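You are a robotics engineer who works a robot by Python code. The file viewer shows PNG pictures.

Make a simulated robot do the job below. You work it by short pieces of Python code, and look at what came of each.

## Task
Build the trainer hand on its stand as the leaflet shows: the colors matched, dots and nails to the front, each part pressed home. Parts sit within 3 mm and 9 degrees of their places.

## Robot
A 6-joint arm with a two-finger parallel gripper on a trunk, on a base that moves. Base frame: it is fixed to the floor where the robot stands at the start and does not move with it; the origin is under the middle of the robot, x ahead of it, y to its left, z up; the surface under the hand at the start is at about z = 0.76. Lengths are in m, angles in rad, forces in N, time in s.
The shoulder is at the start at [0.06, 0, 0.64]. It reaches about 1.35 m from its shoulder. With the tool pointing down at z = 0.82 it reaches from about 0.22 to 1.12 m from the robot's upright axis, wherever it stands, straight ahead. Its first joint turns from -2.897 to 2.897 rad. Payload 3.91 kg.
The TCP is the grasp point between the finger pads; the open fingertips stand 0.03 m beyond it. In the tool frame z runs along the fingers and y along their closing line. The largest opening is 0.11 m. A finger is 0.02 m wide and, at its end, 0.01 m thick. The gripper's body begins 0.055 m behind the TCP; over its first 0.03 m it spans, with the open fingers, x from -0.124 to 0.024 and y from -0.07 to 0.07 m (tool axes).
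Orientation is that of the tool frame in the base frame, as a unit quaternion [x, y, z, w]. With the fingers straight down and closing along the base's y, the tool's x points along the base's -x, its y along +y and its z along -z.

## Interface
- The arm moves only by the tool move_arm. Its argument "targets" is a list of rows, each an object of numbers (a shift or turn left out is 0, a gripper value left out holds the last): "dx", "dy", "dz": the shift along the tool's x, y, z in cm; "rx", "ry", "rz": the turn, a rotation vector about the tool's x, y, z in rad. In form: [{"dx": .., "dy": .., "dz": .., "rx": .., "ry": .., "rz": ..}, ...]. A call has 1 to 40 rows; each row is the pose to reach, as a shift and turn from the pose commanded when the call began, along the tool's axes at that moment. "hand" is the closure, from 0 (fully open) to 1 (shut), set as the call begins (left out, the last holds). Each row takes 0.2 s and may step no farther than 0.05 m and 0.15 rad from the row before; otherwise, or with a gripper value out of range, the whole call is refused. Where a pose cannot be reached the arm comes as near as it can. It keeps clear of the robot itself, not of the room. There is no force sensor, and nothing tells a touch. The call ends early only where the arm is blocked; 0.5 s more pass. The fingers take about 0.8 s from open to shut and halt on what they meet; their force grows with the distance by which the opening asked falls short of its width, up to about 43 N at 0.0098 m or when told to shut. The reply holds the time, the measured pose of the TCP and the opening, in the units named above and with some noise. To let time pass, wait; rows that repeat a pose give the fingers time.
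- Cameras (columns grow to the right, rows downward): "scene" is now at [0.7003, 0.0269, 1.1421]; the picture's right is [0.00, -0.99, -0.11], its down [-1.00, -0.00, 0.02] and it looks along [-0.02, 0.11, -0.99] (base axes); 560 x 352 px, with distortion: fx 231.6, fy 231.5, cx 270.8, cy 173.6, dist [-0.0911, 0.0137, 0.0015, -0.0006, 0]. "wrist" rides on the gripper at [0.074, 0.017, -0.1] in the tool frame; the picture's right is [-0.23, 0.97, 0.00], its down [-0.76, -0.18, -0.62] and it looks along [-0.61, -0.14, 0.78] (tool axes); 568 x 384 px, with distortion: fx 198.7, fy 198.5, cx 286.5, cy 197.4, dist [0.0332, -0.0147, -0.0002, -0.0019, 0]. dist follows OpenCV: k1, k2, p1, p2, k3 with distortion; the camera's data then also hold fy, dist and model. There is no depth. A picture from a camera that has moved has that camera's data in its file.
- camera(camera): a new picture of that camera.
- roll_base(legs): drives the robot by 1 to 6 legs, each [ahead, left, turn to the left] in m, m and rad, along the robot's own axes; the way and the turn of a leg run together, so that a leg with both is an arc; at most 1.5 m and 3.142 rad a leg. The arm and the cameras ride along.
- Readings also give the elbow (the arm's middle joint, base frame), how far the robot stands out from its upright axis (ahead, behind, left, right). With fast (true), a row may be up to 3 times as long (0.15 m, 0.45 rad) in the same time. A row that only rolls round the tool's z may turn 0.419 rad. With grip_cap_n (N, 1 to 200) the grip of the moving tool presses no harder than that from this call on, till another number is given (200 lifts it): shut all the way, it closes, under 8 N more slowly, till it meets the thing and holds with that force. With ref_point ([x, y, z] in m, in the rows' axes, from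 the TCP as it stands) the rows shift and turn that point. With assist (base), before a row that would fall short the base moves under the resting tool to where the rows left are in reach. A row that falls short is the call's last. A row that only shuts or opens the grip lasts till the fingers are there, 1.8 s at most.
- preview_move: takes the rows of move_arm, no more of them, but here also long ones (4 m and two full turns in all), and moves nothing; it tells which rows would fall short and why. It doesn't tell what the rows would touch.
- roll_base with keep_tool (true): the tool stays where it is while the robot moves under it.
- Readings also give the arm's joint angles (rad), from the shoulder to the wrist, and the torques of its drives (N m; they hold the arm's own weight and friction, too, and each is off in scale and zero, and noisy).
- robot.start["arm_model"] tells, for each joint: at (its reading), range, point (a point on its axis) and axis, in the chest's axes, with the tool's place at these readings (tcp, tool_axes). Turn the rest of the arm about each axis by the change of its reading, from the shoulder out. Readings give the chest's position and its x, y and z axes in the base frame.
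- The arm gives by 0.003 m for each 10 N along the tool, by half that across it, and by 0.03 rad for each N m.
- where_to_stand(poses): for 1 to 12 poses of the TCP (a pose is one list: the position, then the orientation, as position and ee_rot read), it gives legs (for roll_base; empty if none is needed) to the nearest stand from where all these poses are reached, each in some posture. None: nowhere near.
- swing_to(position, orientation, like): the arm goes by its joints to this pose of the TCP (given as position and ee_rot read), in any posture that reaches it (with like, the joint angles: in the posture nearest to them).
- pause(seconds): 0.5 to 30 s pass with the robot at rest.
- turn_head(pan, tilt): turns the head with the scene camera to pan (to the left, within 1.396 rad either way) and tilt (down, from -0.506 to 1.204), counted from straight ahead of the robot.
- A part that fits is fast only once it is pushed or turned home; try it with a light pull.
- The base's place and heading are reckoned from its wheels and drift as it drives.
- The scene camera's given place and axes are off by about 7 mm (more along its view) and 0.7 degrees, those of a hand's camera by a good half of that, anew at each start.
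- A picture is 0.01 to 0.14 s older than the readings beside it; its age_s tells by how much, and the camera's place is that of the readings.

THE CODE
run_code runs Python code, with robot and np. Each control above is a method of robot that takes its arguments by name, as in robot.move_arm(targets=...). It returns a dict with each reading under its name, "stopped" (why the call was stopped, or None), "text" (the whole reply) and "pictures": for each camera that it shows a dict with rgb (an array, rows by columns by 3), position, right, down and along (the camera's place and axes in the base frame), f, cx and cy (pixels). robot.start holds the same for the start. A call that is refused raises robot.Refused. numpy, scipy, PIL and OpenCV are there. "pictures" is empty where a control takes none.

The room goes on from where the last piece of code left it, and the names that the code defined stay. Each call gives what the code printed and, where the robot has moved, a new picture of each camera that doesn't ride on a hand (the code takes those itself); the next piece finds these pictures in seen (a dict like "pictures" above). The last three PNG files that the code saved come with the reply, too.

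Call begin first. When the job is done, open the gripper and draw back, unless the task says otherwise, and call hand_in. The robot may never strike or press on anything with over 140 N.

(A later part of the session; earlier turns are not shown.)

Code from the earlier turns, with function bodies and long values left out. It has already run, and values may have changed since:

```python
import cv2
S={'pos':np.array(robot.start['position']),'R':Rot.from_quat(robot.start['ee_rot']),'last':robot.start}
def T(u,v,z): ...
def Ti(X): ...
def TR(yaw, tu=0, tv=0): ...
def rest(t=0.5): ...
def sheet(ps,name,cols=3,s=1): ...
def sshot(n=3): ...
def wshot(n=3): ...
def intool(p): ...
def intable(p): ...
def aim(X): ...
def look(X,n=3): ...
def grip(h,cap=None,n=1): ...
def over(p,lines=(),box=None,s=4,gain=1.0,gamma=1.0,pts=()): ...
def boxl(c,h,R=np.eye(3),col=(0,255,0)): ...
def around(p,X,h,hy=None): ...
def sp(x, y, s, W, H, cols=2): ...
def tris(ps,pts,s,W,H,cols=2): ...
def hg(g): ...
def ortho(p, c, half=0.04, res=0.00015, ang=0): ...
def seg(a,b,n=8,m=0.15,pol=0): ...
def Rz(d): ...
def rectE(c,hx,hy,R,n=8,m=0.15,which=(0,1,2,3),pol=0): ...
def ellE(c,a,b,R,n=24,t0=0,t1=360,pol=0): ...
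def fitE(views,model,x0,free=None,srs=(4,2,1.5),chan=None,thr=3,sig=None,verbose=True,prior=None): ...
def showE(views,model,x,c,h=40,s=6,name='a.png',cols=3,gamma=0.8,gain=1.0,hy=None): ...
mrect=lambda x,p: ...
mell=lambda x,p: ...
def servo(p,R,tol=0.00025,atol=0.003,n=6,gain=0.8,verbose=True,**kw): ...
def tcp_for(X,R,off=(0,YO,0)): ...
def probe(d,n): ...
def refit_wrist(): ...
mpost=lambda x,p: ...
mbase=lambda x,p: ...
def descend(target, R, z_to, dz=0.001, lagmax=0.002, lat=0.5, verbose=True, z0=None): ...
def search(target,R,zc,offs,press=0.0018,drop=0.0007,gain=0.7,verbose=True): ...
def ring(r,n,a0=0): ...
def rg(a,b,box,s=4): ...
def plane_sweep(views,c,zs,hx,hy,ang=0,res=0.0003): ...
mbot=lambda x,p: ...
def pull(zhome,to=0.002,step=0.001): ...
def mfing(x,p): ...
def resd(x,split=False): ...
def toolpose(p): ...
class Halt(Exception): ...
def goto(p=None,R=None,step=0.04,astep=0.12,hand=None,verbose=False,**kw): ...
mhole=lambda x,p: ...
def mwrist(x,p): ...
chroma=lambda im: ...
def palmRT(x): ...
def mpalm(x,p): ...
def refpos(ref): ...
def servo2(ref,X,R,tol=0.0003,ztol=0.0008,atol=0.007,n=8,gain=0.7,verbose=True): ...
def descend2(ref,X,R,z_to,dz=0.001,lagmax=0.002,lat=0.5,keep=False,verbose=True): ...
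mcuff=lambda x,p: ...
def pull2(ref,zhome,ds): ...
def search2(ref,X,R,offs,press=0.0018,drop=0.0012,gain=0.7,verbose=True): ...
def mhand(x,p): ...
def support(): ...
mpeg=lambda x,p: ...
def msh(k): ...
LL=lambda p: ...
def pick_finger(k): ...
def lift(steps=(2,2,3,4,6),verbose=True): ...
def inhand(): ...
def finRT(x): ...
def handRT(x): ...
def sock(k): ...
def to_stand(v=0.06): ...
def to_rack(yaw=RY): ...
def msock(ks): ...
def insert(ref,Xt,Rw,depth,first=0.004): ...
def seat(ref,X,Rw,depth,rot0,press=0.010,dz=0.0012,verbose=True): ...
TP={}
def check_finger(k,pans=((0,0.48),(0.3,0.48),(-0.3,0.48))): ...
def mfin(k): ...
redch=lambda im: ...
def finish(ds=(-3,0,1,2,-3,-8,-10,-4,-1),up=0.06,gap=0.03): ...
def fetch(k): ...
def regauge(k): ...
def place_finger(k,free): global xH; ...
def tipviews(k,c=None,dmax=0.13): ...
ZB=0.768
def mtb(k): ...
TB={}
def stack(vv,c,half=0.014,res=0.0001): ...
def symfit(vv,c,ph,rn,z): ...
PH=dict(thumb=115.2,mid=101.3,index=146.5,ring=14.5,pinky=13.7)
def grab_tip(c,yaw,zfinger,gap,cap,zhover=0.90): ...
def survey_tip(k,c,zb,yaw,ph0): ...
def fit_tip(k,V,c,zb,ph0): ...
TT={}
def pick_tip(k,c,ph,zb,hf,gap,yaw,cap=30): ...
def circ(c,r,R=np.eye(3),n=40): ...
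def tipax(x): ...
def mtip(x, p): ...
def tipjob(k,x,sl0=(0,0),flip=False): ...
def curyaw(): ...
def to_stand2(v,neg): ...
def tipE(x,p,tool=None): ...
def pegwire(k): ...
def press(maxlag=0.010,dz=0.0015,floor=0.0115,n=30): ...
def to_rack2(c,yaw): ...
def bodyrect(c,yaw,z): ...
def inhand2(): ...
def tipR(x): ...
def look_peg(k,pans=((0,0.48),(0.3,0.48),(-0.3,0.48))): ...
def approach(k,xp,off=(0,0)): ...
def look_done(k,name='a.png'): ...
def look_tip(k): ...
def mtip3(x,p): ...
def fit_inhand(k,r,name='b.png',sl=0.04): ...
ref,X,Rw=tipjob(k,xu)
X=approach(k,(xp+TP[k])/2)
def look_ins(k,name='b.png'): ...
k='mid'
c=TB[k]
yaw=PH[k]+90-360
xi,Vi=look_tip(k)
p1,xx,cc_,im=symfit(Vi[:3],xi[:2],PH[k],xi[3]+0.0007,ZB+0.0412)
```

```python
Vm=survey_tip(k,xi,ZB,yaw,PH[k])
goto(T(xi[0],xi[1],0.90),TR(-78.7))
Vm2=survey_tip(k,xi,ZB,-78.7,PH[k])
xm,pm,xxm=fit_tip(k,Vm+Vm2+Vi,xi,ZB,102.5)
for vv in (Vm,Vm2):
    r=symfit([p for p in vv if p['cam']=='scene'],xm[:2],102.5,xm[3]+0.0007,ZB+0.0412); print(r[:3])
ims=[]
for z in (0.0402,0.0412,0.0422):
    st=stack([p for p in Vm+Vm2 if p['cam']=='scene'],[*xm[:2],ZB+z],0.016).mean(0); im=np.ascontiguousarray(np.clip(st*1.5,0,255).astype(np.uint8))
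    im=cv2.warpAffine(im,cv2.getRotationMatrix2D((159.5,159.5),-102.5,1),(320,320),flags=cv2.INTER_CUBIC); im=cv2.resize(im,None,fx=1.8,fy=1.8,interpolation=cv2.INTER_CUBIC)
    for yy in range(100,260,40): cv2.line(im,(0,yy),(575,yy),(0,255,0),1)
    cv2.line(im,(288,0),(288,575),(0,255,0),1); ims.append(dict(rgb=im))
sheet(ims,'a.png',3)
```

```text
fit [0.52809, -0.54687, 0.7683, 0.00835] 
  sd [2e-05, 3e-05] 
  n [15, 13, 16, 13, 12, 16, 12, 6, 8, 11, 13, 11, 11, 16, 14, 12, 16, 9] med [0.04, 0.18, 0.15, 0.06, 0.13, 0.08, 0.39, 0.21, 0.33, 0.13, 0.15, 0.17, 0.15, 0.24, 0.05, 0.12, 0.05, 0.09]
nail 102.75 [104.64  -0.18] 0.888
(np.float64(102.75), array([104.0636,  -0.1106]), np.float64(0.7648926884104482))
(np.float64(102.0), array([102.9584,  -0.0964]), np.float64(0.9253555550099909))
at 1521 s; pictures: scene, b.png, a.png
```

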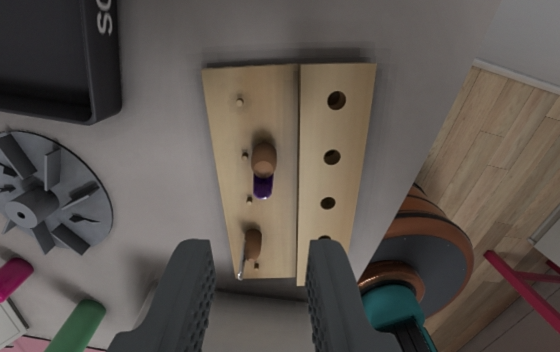

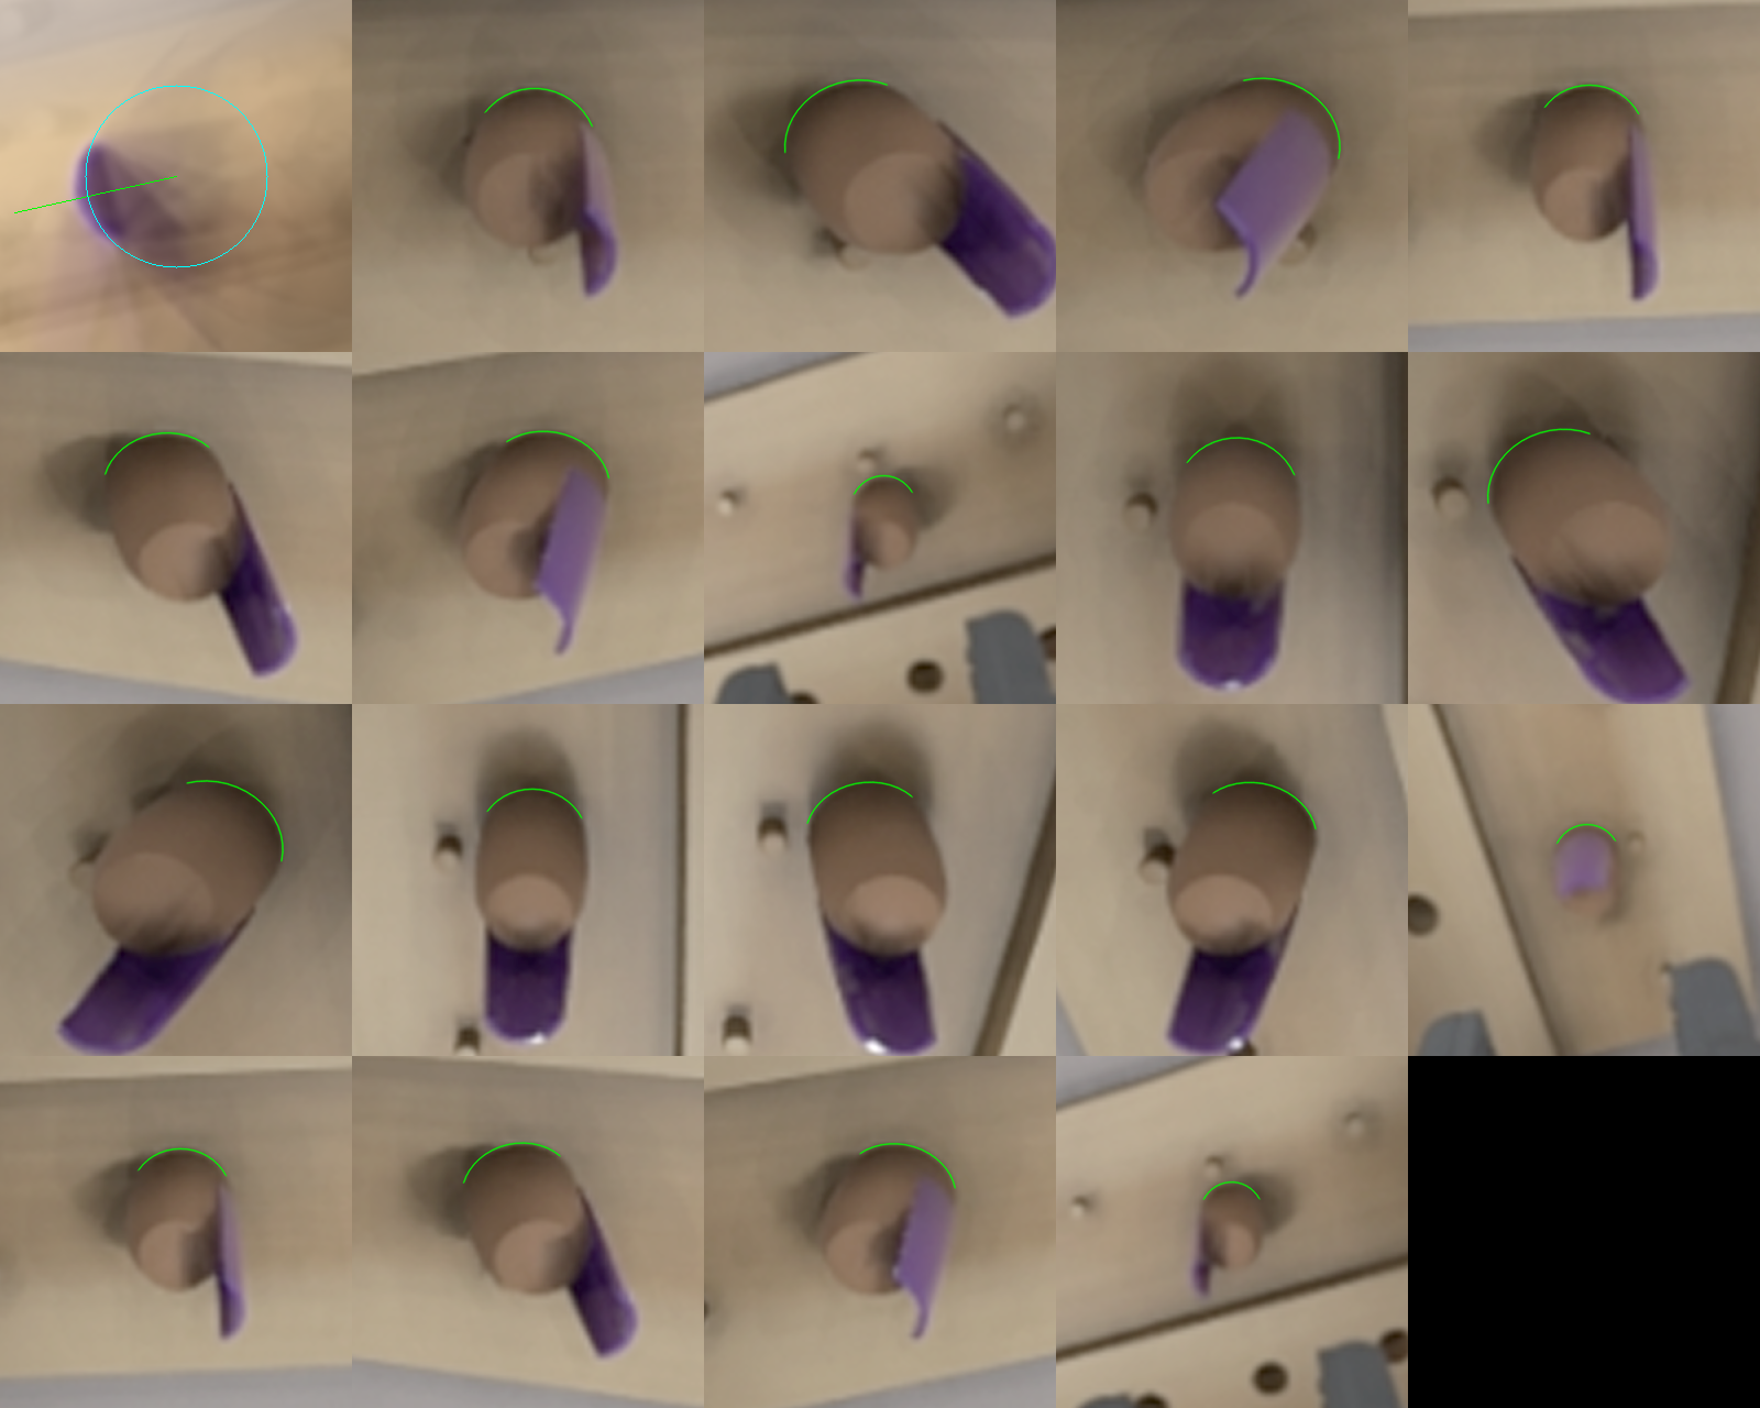

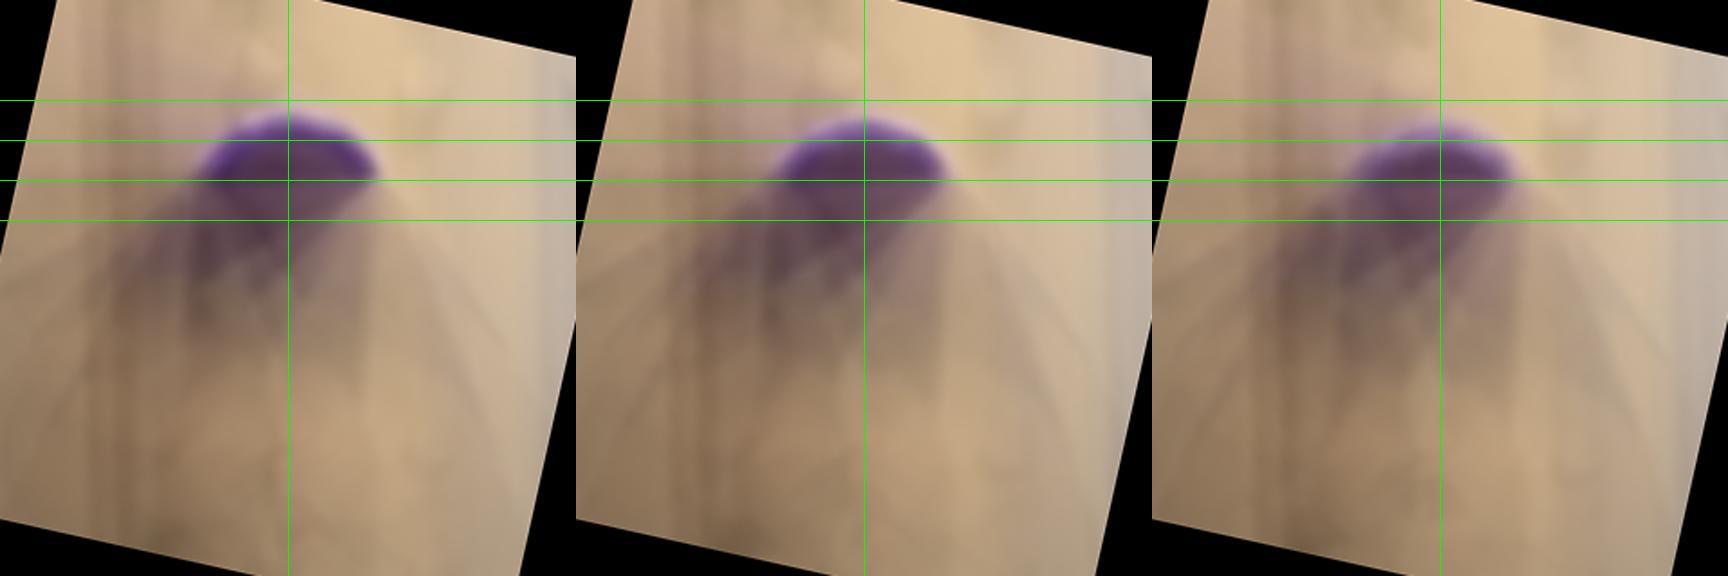

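```python
PH[k]=102.8; TB[k]=xm.copy()
goto(T(xm[0],xm[1],0.90),TR(-167.2))
pick_tip(k,xm,102.8,ZB,0.008,0.030,-167.2,cap=35)
lift((2,2,3,4,6))
goto(S['pos']+[0,0,0.085],step=0.015)
V=inhand2(); TT[k]['V']=V; print(S['last']['finger_gap'])
xv=fit_inhand(k,0.0082)
```

```text
servo err [0.18 0.12 0.14] [ 0.7  0.6 -0.5] 2
  servo err [-0.01 -0.13 -0.46] [ 0.8  0.8 -0.5] 1
gap 0.0161 None
dtq [-0.33  0.89 -0.11  0.68  0.07 -0.12 -0.02]
base [-0.0001  0.0005  0.0385] R [-0.0009  3.141   0.0015]
[0.2 0.1 1.3] lag -0.7 [ 0.6 -1.7 -1. ]
[-0.1 -0.1  3.3] lag -0.7 [ 0.6 -1.4 -0.6]
[-0.  -0.1  5.7] lag -1.3 [ 0.4 -1.3 -1.1]
[0.2 0.8 9.7] lag -1.3 [ 0.  -0.9 -1.2]
[ 0.5  0.7 15.6] lag -1.4 [ 0.  -0.6 -1. ]
0.0161
fit [-6e-05, 0.00049, 0.03846, 0.0082, 0.00055, 0.00097, 0.025, 0.0065, 0.00516, 0.00597, 0.00562] 
  sd [0.00011, 7e-05] 
  n [37] med [0.23]
fit [-0.00042, 0.00013, 0.03837, 0.00811, 0.00055, 0.0269, 0.025, 0.0065, 0.00516, 0.00597, 0.00562] 
  sd [5e-05, 3e-05, 0.00014, 8e-05, 0.00167] 
  n [41, 20, 20, 16] med [0.06, 0.05, 0.06, 0.05]
at 1544 s; pictures: scene, a.png, b.png
```

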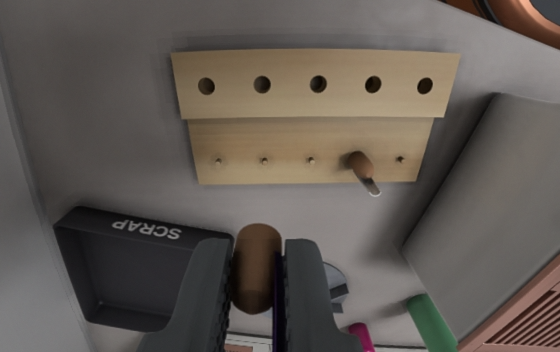

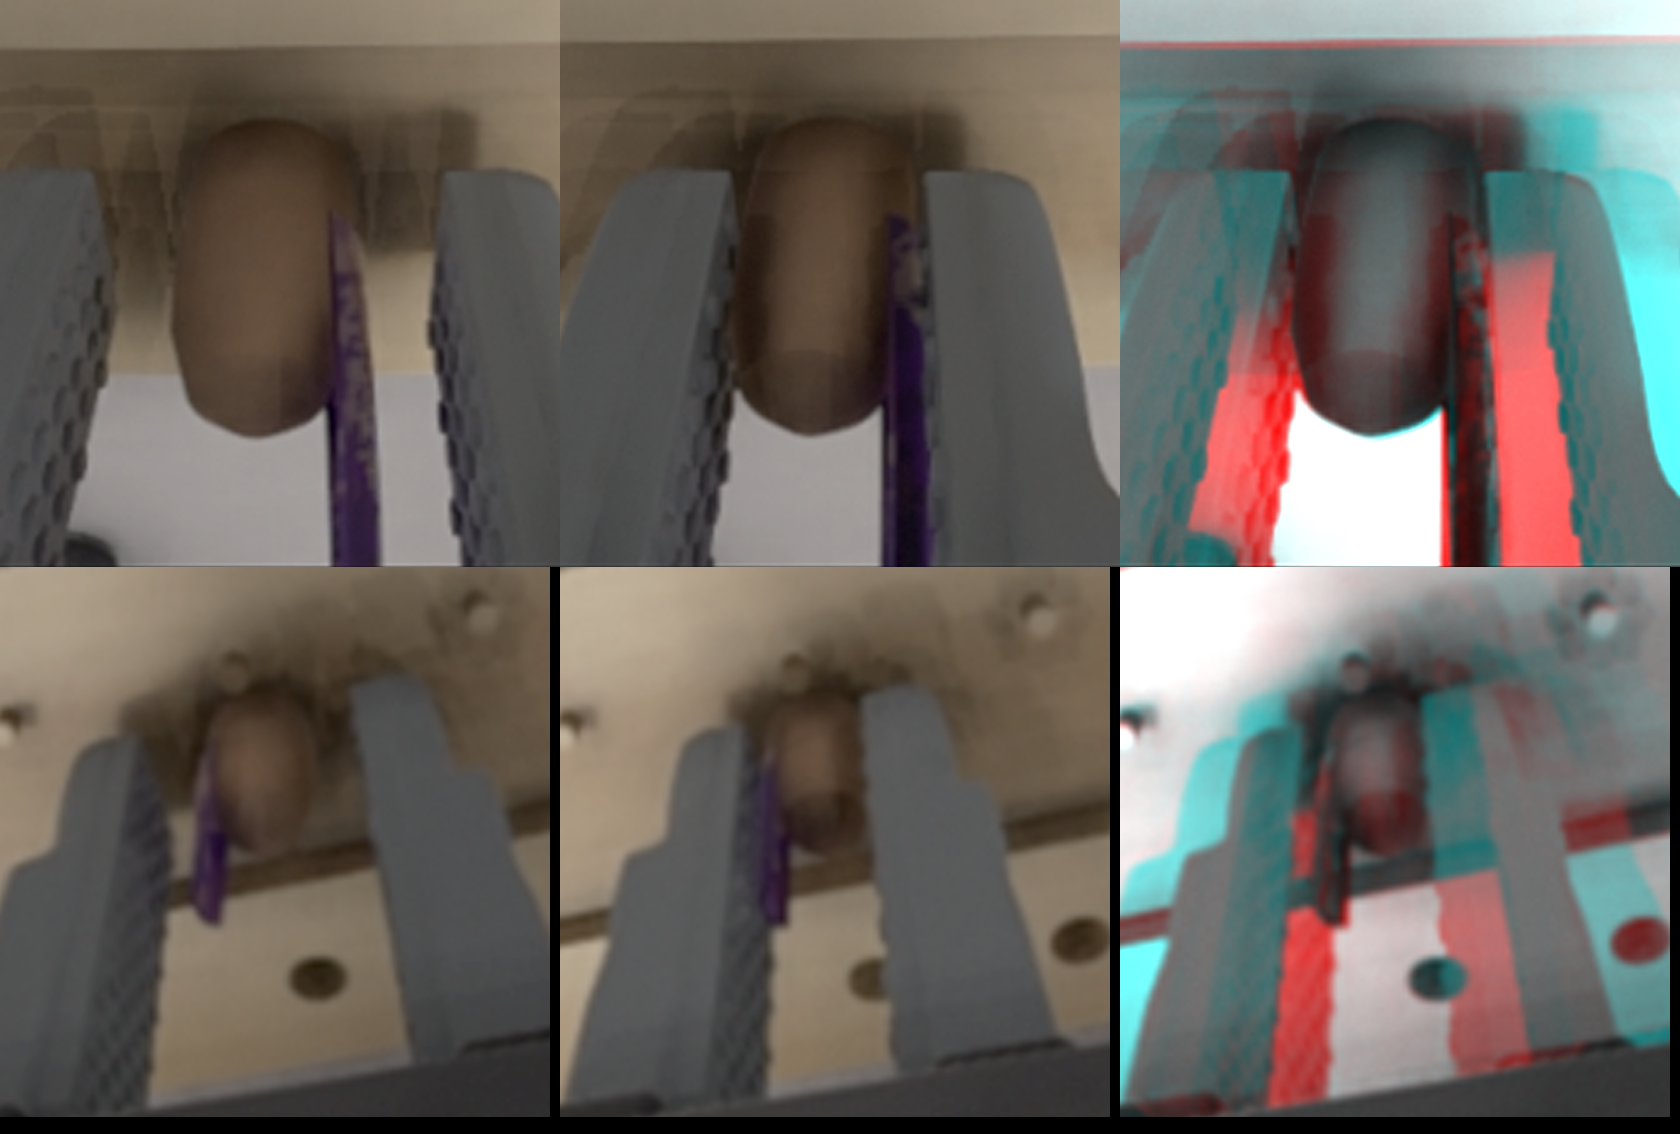

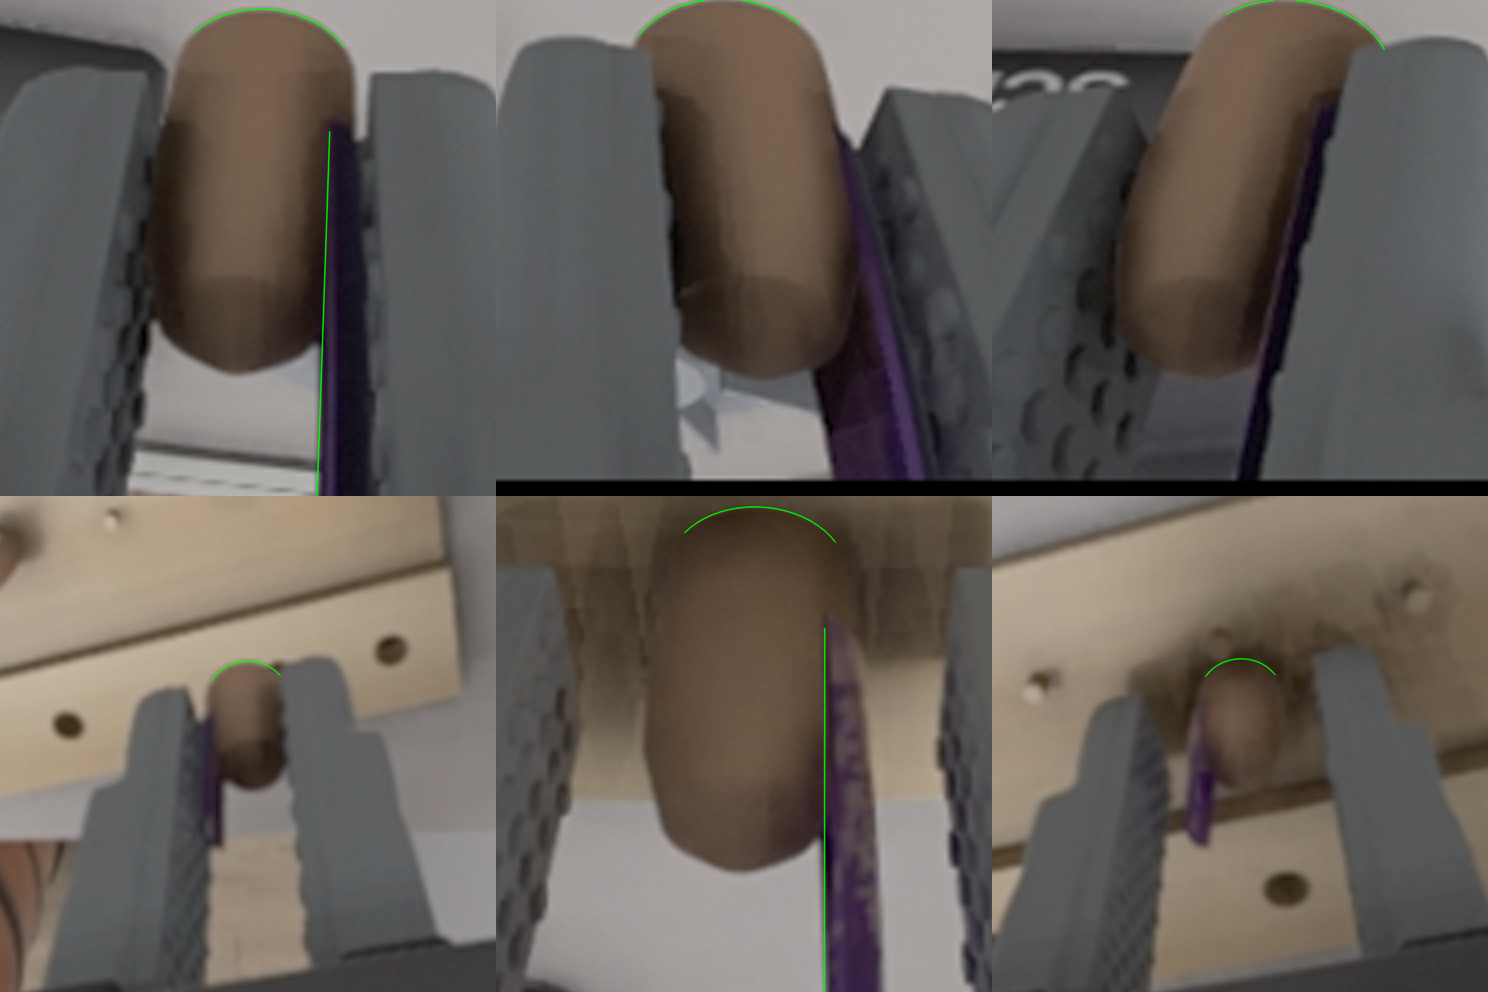

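```python
TT[k]['x']=xv.copy(); xu=xv.copy(); xu[0]=-0.00035
ref,X,Rw=tipjob(k,xu)
to_stand2(TP[k][1],True)
servo2(ref,X+[0,0,0.05],Rw,tol=0.0008,n=4)
goto(S['pos']+[0,0,-0.022],step=0.01); rest()
xp=look_peg(k)
print(xp-TP[k])
```

```text
servo err [-0.52 -0.13  0.16] [ 0.3 -6.4  2.1] 3
fit [0.9248, 0.07191, 0.97689, 80.31338, 0.0039, 0.0027] 
  sd [6e-05, 6e-05, 1.60185] 
  n [24, 22, 14] med [0.31, 0.16, 0.19]
peg off [0.07 0.05 0.  ] 80.31337638760075
[ 0.0001  0.0001  0.     -3.0695  0.      0.    ]
at 1565 s; pictures: scene, a.png
```

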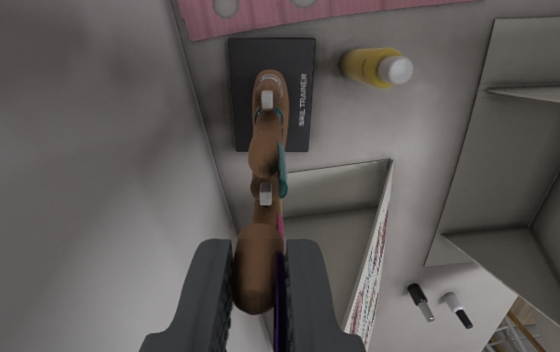

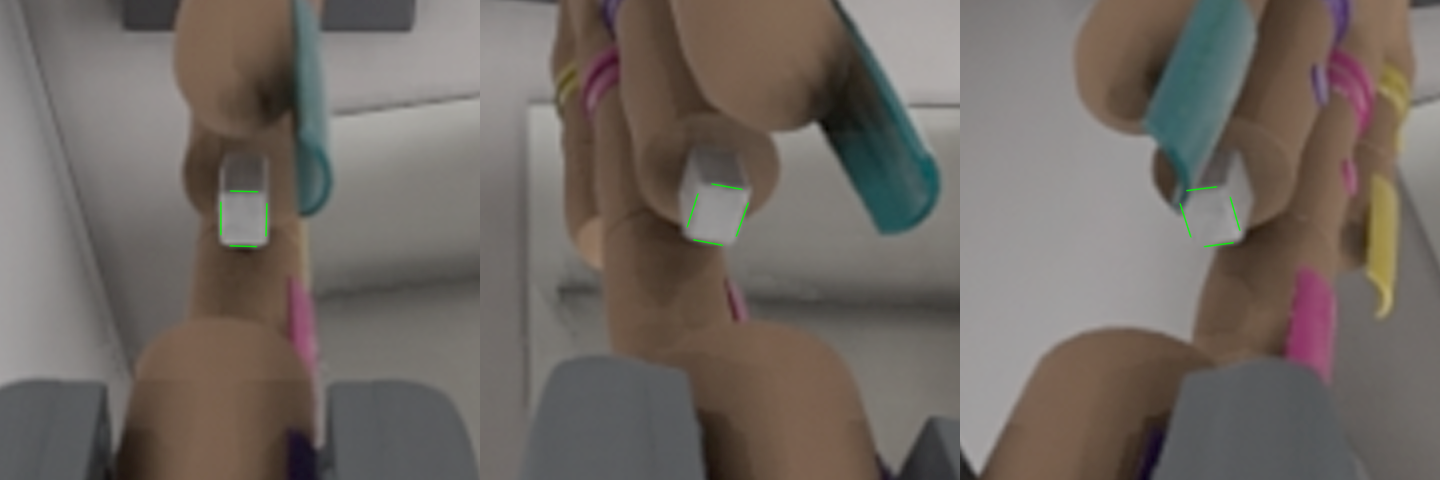

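```python
X=approach(k,(xp+TP[k])/2,off=(0.25,0))
press(0.0048,dz=0.001)
look_ins(k)
```

```text
servo err [ 0.02  0.27 -0.45] [ 0.4 -5.3  2.1] 1
  servo err [ 0.13 -0.08  0.35] [ 0.4 -5.4  2. ] 5
dz 1.6 lag 0.9 xy [-0.03  0.05] rot [-0.4  5.3 -2. ] dtq [ 0.6  0.4  0.2 -0.1 -0. ] 0.0161
dz -0.2 lag 0.1 xy [ 0.18 -0.23] rot [-0.4  5.5 -2. ] dtq [ 0.6  0.   0.5  0.  -0. ] 0.0161
dz -1.2 lag 0.2 xy [ 0.26 -0.07] rot [-2.2  5.9 -2.3] dtq [-1.3  2.3  1.   0.3 -0.2] 0.0161
dz -1.7 lag 0.6 xy [0.19 0.02] rot [-7.5  0.  -2.3] dtq [-2.4  3.6  1.5  0.7 -0.2] 0.0161
dz -1.9 lag 1.5 xy [0.24 0.05] rot [-8.5 -0.2 -2.4] dtq [-2.9  3.7  2.1  0.7 -0.4] 0.0161
dz -2.5 lag 1.8 xy [0.2  0.03] rot [-9.1 -1.1 -2.4] dtq [-3.2  5.   2.9  0.8 -0.3] 0.0161
dz -2.6 lag 2.7 xy [0.21 0.03] rot [-9.2 -1.2 -2.4] dtq [-3.1  5.7  2.5  0.9 -0.3] 0.0161
lag
dz -3.6 lag 2.7 xy [0.19 0.02] rot [-6.3 -7.5  0.1] dtq [-1.2  5.9  3.6  0.5 -0.1] 0.0161
dz -4.3 lag 3.1 xy [ 0.17 -0.08] rot [-5.  -8.2  0.2] dtq [-0.2  6.7  4.2  0.3 -0. ] 0.0161
dz -4.4 lag 3.9 xy [ 0.16 -0.13] rot [-4.4 -8.4  0.2] dtq [ 0.1  7.   4.5  0.2 -0.1] 0.0161
dz -6.7 lag 2.6 xy [ 0.36 -0.23] rot [-3.6 -4.6  0.3] dtq [ 1.7  7.   2.9 -0.2 -0.6] 0.0161
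dz -7.8 lag 2.5 xy [ 0.37 -0.25] rot [-2.1 -3.8  0.4] dtq [ 1.1  7.4  2.9 -0.5 -0.8] 0.0161
dz -8.2 lag 3.1 xy [ 0.36 -0.31] rot [-1.6 -4.2  0.5] dtq [ 3.   8.3  3.8 -0.7 -0.6] 0.0161
dz -8.2 lag 4.1 xy [ 0.3  -0.31] rot [-0.6 -5.2  0.5] dtq [ 1.9  9.5  4.9 -0.7 -0.8] 0.0161
dz -8.4 lag 5.0 xy [ 0.3  -0.33] rot [-1.4 -6.4  0.4] dtq [ 3.1 11.9  6.6 -0.6 -0.4] 0.0161
at 1579 s; pictures: scene, b.png
```

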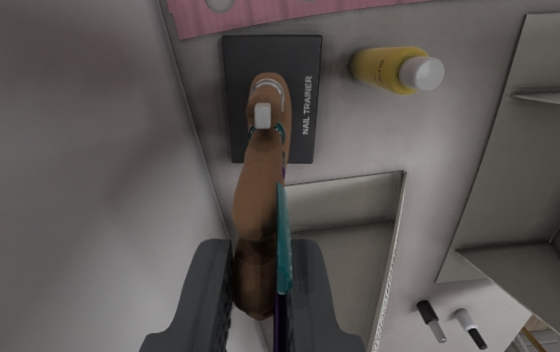

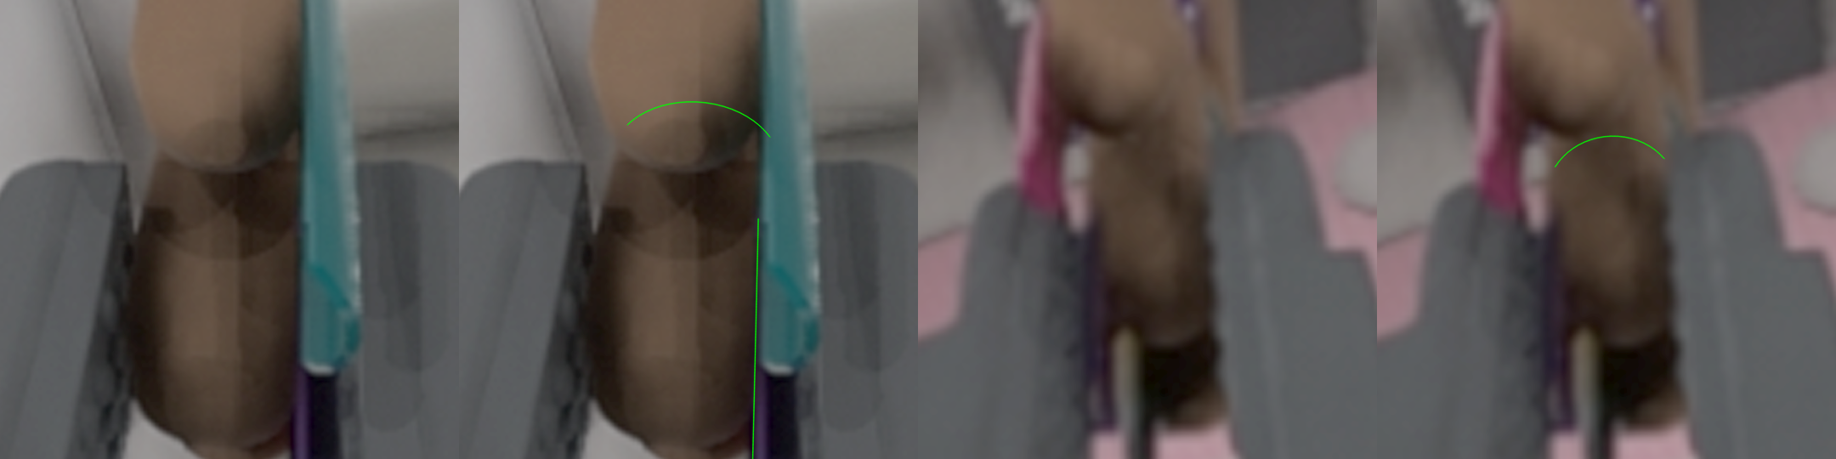

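```python
press(0.0092,floor=0.0098)
look_ins(k)
finish(up=0.075,gap=0.030)
Vd=look_done(k)
```

```text
dz -8.4 lag 6.5 xy [ 0.3  -0.23] rot [-1.7 -7.3  0.4] dtq [ 1.3 13.4  7.4 -0.4 -0.6] 0.0161
dz -8.4 lag 8.0 xy [ 0.26 -0.23] rot [-2.1 -8.1  0.2] dtq [ 1.  15.   8.9 -0.4 -0.5] 0.0161
dz -8.5 lag 9.4 xy [ 0.32 -0.23] rot [ -2.6 -10.1   0.1] dtq [ 0.8 18.3 11.3 -0.3 -0.3] 0.0161
pull -3.0 rise -0.01 [ 0.7 10.2  4. ]
pull 0.0 rise 0.15 [0.6 5.  0.9]
pull 1.0 rise 0.34 [ 2.2  2.6 -0.2]
pull 2.0 rise 0.53 [ 0.8  0.4 -1.5]
pull -3.0 rise 0.24 [2.  8.1 2.9]
pull -8.0 rise 0.05 [ 1.6 16.1  8.6]
pull -10.0 rise 0.05 [ 3.2 19.6 11. ]
pull -4.0 rise 0.05 [ 3.4 10.2  4.2]
pull -1.0 rise 0.16 [3.  4.6 1. ]
gap 0.0296 None
at 1594 s; pictures: scene, b.png, a.png
```

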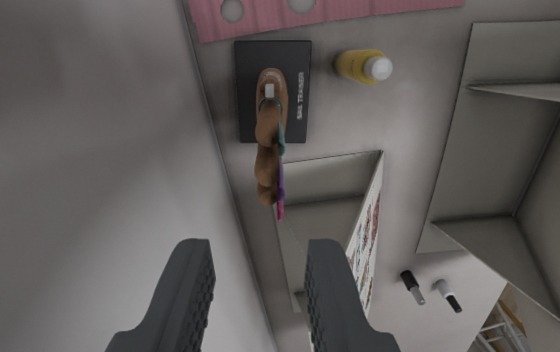

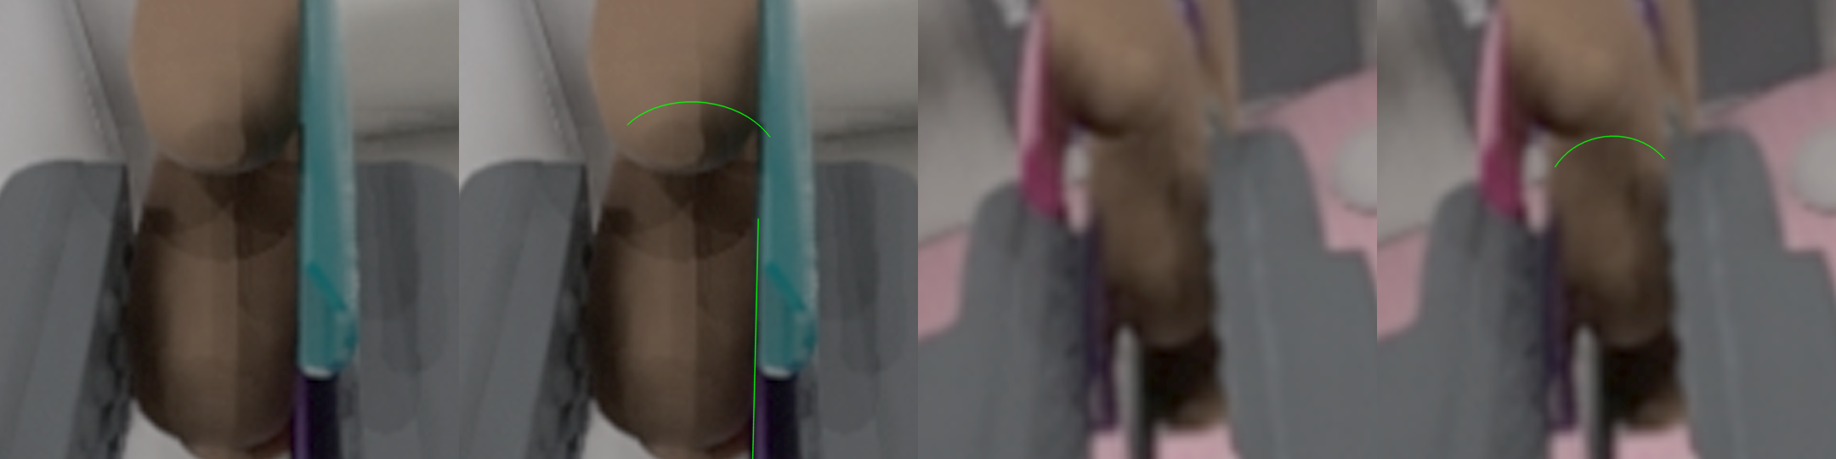

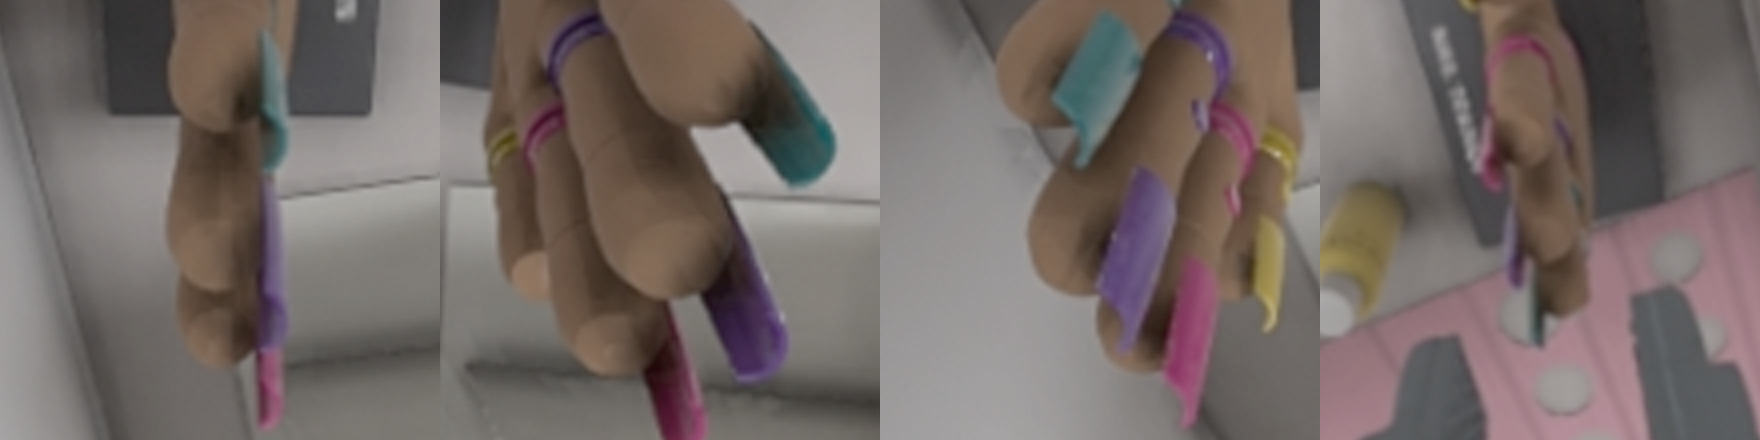

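```python
k='pinky'; c=TB[k]; print(c,PH[k])
to_rack2(c,-166.3)
goto(T(c[0],c[1],0.90),step=0.02); rest()
xi,Vi=look_tip(k)
assert np.abs(xi-c)[:2].max()<0.0012
A,B=grab_tip(np.r_[xi[:2],ZB],-166.3,ZB+0.0075,0.028,10)
tg,Rg=A[0]['tool']; bs=Rg.T@(T(xi[0],xi[1],ZB)-tg); print(bs)
```

```text
[ 0.5233 -0.4734  0.7683  0.0071] 13.7
fit [0.5235, -0.47315, 0.7683, 0.00711] 
  sd [4e-05, 6e-05] 
  n [14, 14, 16, 11] med [0.05, 0.08, 0.05, 0.07]
[0.1876 0.2605 0.     0.    ]
  servo err [-0.34 -0.17  0.04] [-2.3  0.  -0.4] 3
  servo err [ 0.33 -0.07 -0.26] [-2.4  0.  -0.5] 10
gap 0.0133 None
dtq [-0.04  0.2   0.27  0.   -0.03 -0.03  0.05]
[0.0003 0.0002 0.0378]
at 1630 s; pictures: scene, b.png, a.png
```

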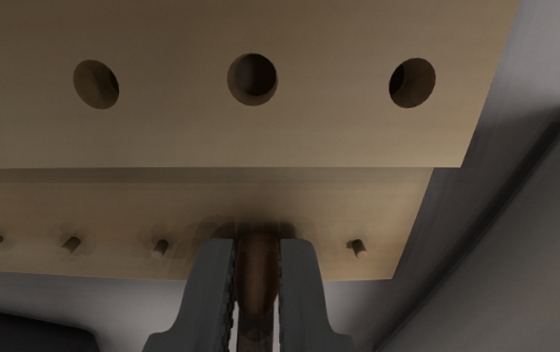

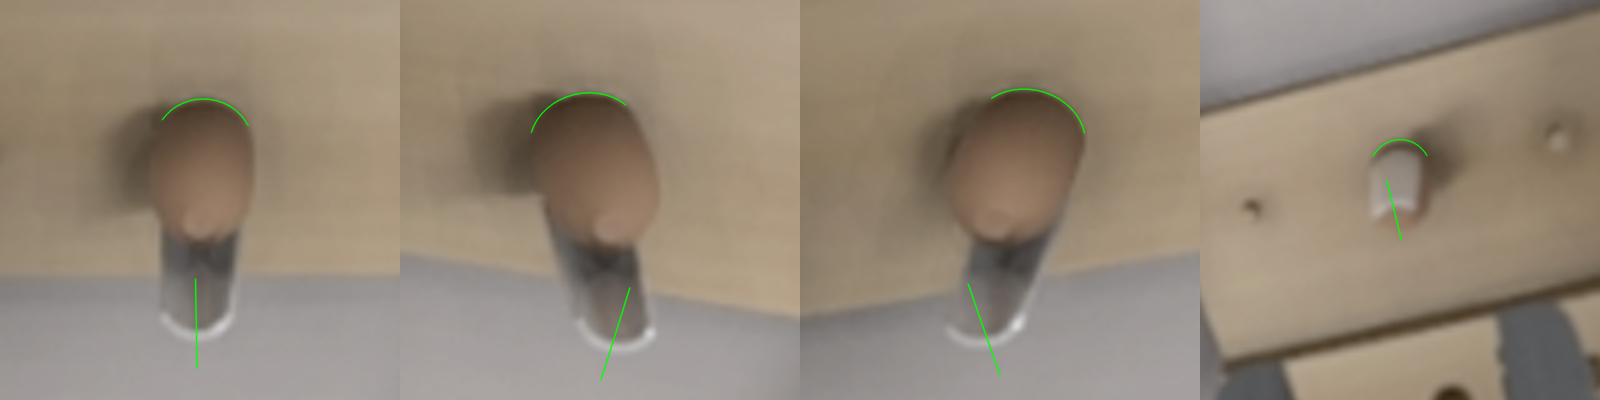

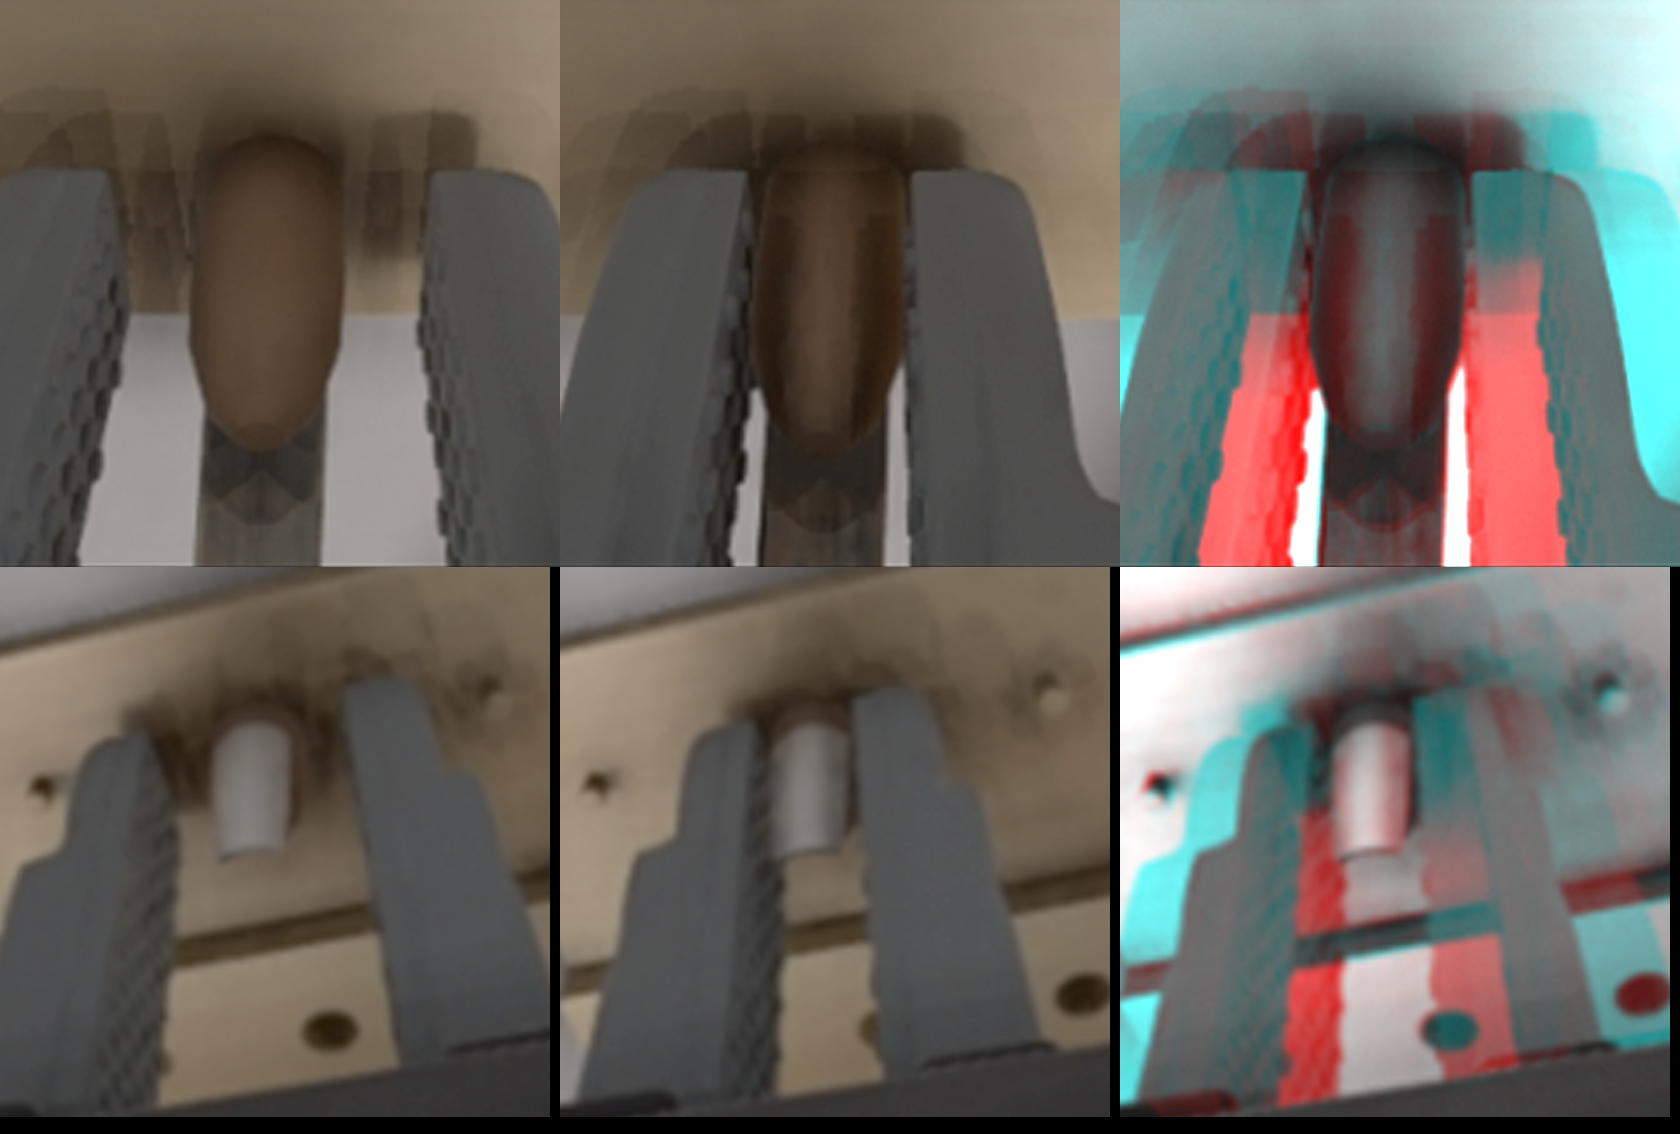

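```python
lift((2,2,3,4,6))
goto(S['pos']+[0,0,0.05],step=0.012)
Rs=TR(-76.3); Xs=T(0.489,-0.5744,0.7764)
goto(T(0.489,-0.5744,0.87),Rs,step=0.02)
refs=bs-[0,0,0.0003]
servo2(refs,Xs+[0,0,0.015],Rs,tol=0.001,n=3)
s=sshot(); w=wshot()
servo2(refs,Xs+[0,0,0.003],Rs,tol=0.0008,n=3)
print(descend2(refs,Xs,Rs,Xs[2]-0.0012,dz=0.0008,lagmax=0.0016,lat=0))
s2=sshot(); w2=wshot()
sheet([over(s,(),(150,130,370,352),2.6,gamma=0.7),over(s2,(),(150,130,370,352),2.6,gamma=0.7),over(w2,(),(235,125,345,235),5,gamma=0.7)],'a.png',3)
```

```text
[0.3 0.9 2.7] lag 0.7 [ 0.6  1.1 -0.3]
[1.  0.2 4.3] lag 0.3 [-0.4 -0.3 -0.3]
[1.3 0.2 8. ] lag 1.0 [-0.1  0.3 -0.4]
[ 0.4  0.9 11.7] lag 0.7 [ 0.3  0.8 -0.4]
[ 0.7  0.9 17.4] lag 0.4 [-0.2  0.8 -0.4]
  servo err [-0.15 -0.77  0.38] [1.  5.8 1.7] 1
  servo err [-0.13  0.28  0.28] [1.  5.8 1.7] 1
dz 2.7 lag 0.8 xy [ 0.13 -0.28] rot [-1.  -5.8 -1.7] dtq [-0.2  0.  -0.   0.   0.1] 0.0133
dz 2.7 lag 1.6 xy [ 0.13 -0.29] rot [-1.1 -5.8 -1.7] dtq [-0.7  0.7  0.3 -0.  -0. ] 0.0133
dz 1.7 lag 1.4 xy [0.4  0.57] rot [-1.1 -5.8 -1.6] dtq [-0.6  0.8 -0.1  0.   0. ] 0.0133
dz 1.2 lag 1.7 xy [0.76 0.36] rot [-1.1 -5.9 -1.6] dtq [-0.6  0.6  0.3  0.   0. ] 0.0133
lag
at 1642 s; pictures: scene, a.png
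```

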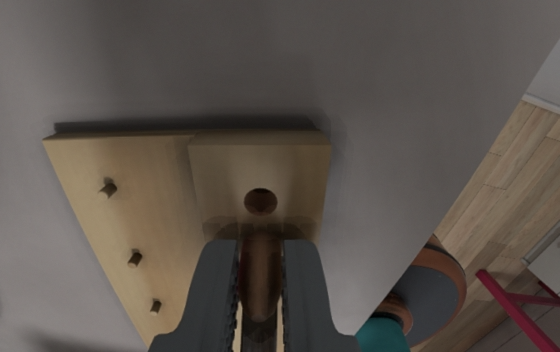

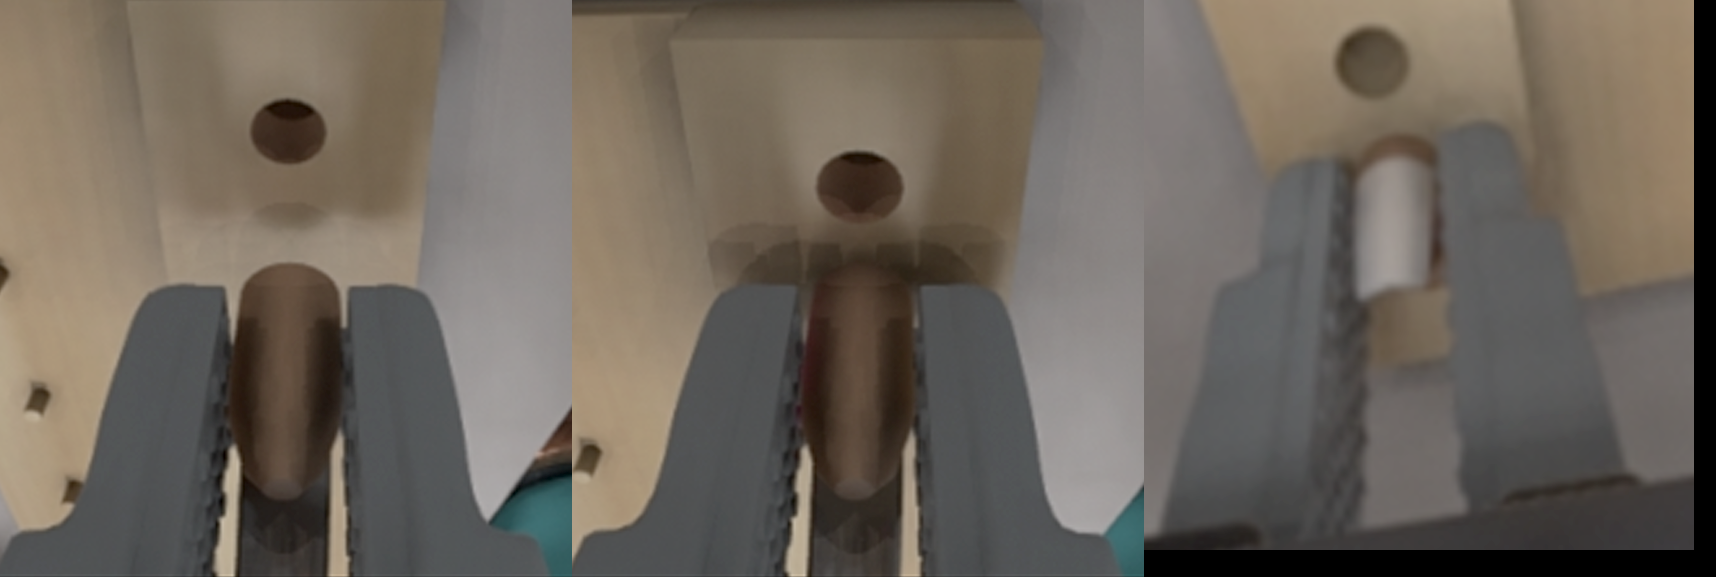

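```python
print(descend2(refs,Xs,Rs,Xs[2]-0.001,dz=0.0007,lagmax=0.0028,lat=0,keep=True))
s2=sshot(); w2=wshot()
sheet([over(s2,(),(150,130,370,352),2.6,gamma=0.7),over(w2,(),(235,125,345,235),5,gamma=0.7)],'a.png',3)
```

```text
dz 0.3 lag 1.5 xy [0.43 0.25] rot [-1.2 -6.1 -1.6] dtq [ 0.5  0.9  1.2 -0.   0.1] 0.0133
dz 0.3 lag 2.2 xy [0.32 0.2 ] rot [-0.9 -6.4 -1.7] dtq [-0.4  2.8  1.4 -0.1  0. ] 0.0133
dz 0.2 lag 2.8 xy [0.37 0.27] rot [-0.9 -5.2 -1.8] dtq [-0.7  3.1  1.4 -0.  -0. ] 0.0133
lag
at 1643 s; pictures: scene, a.png
```

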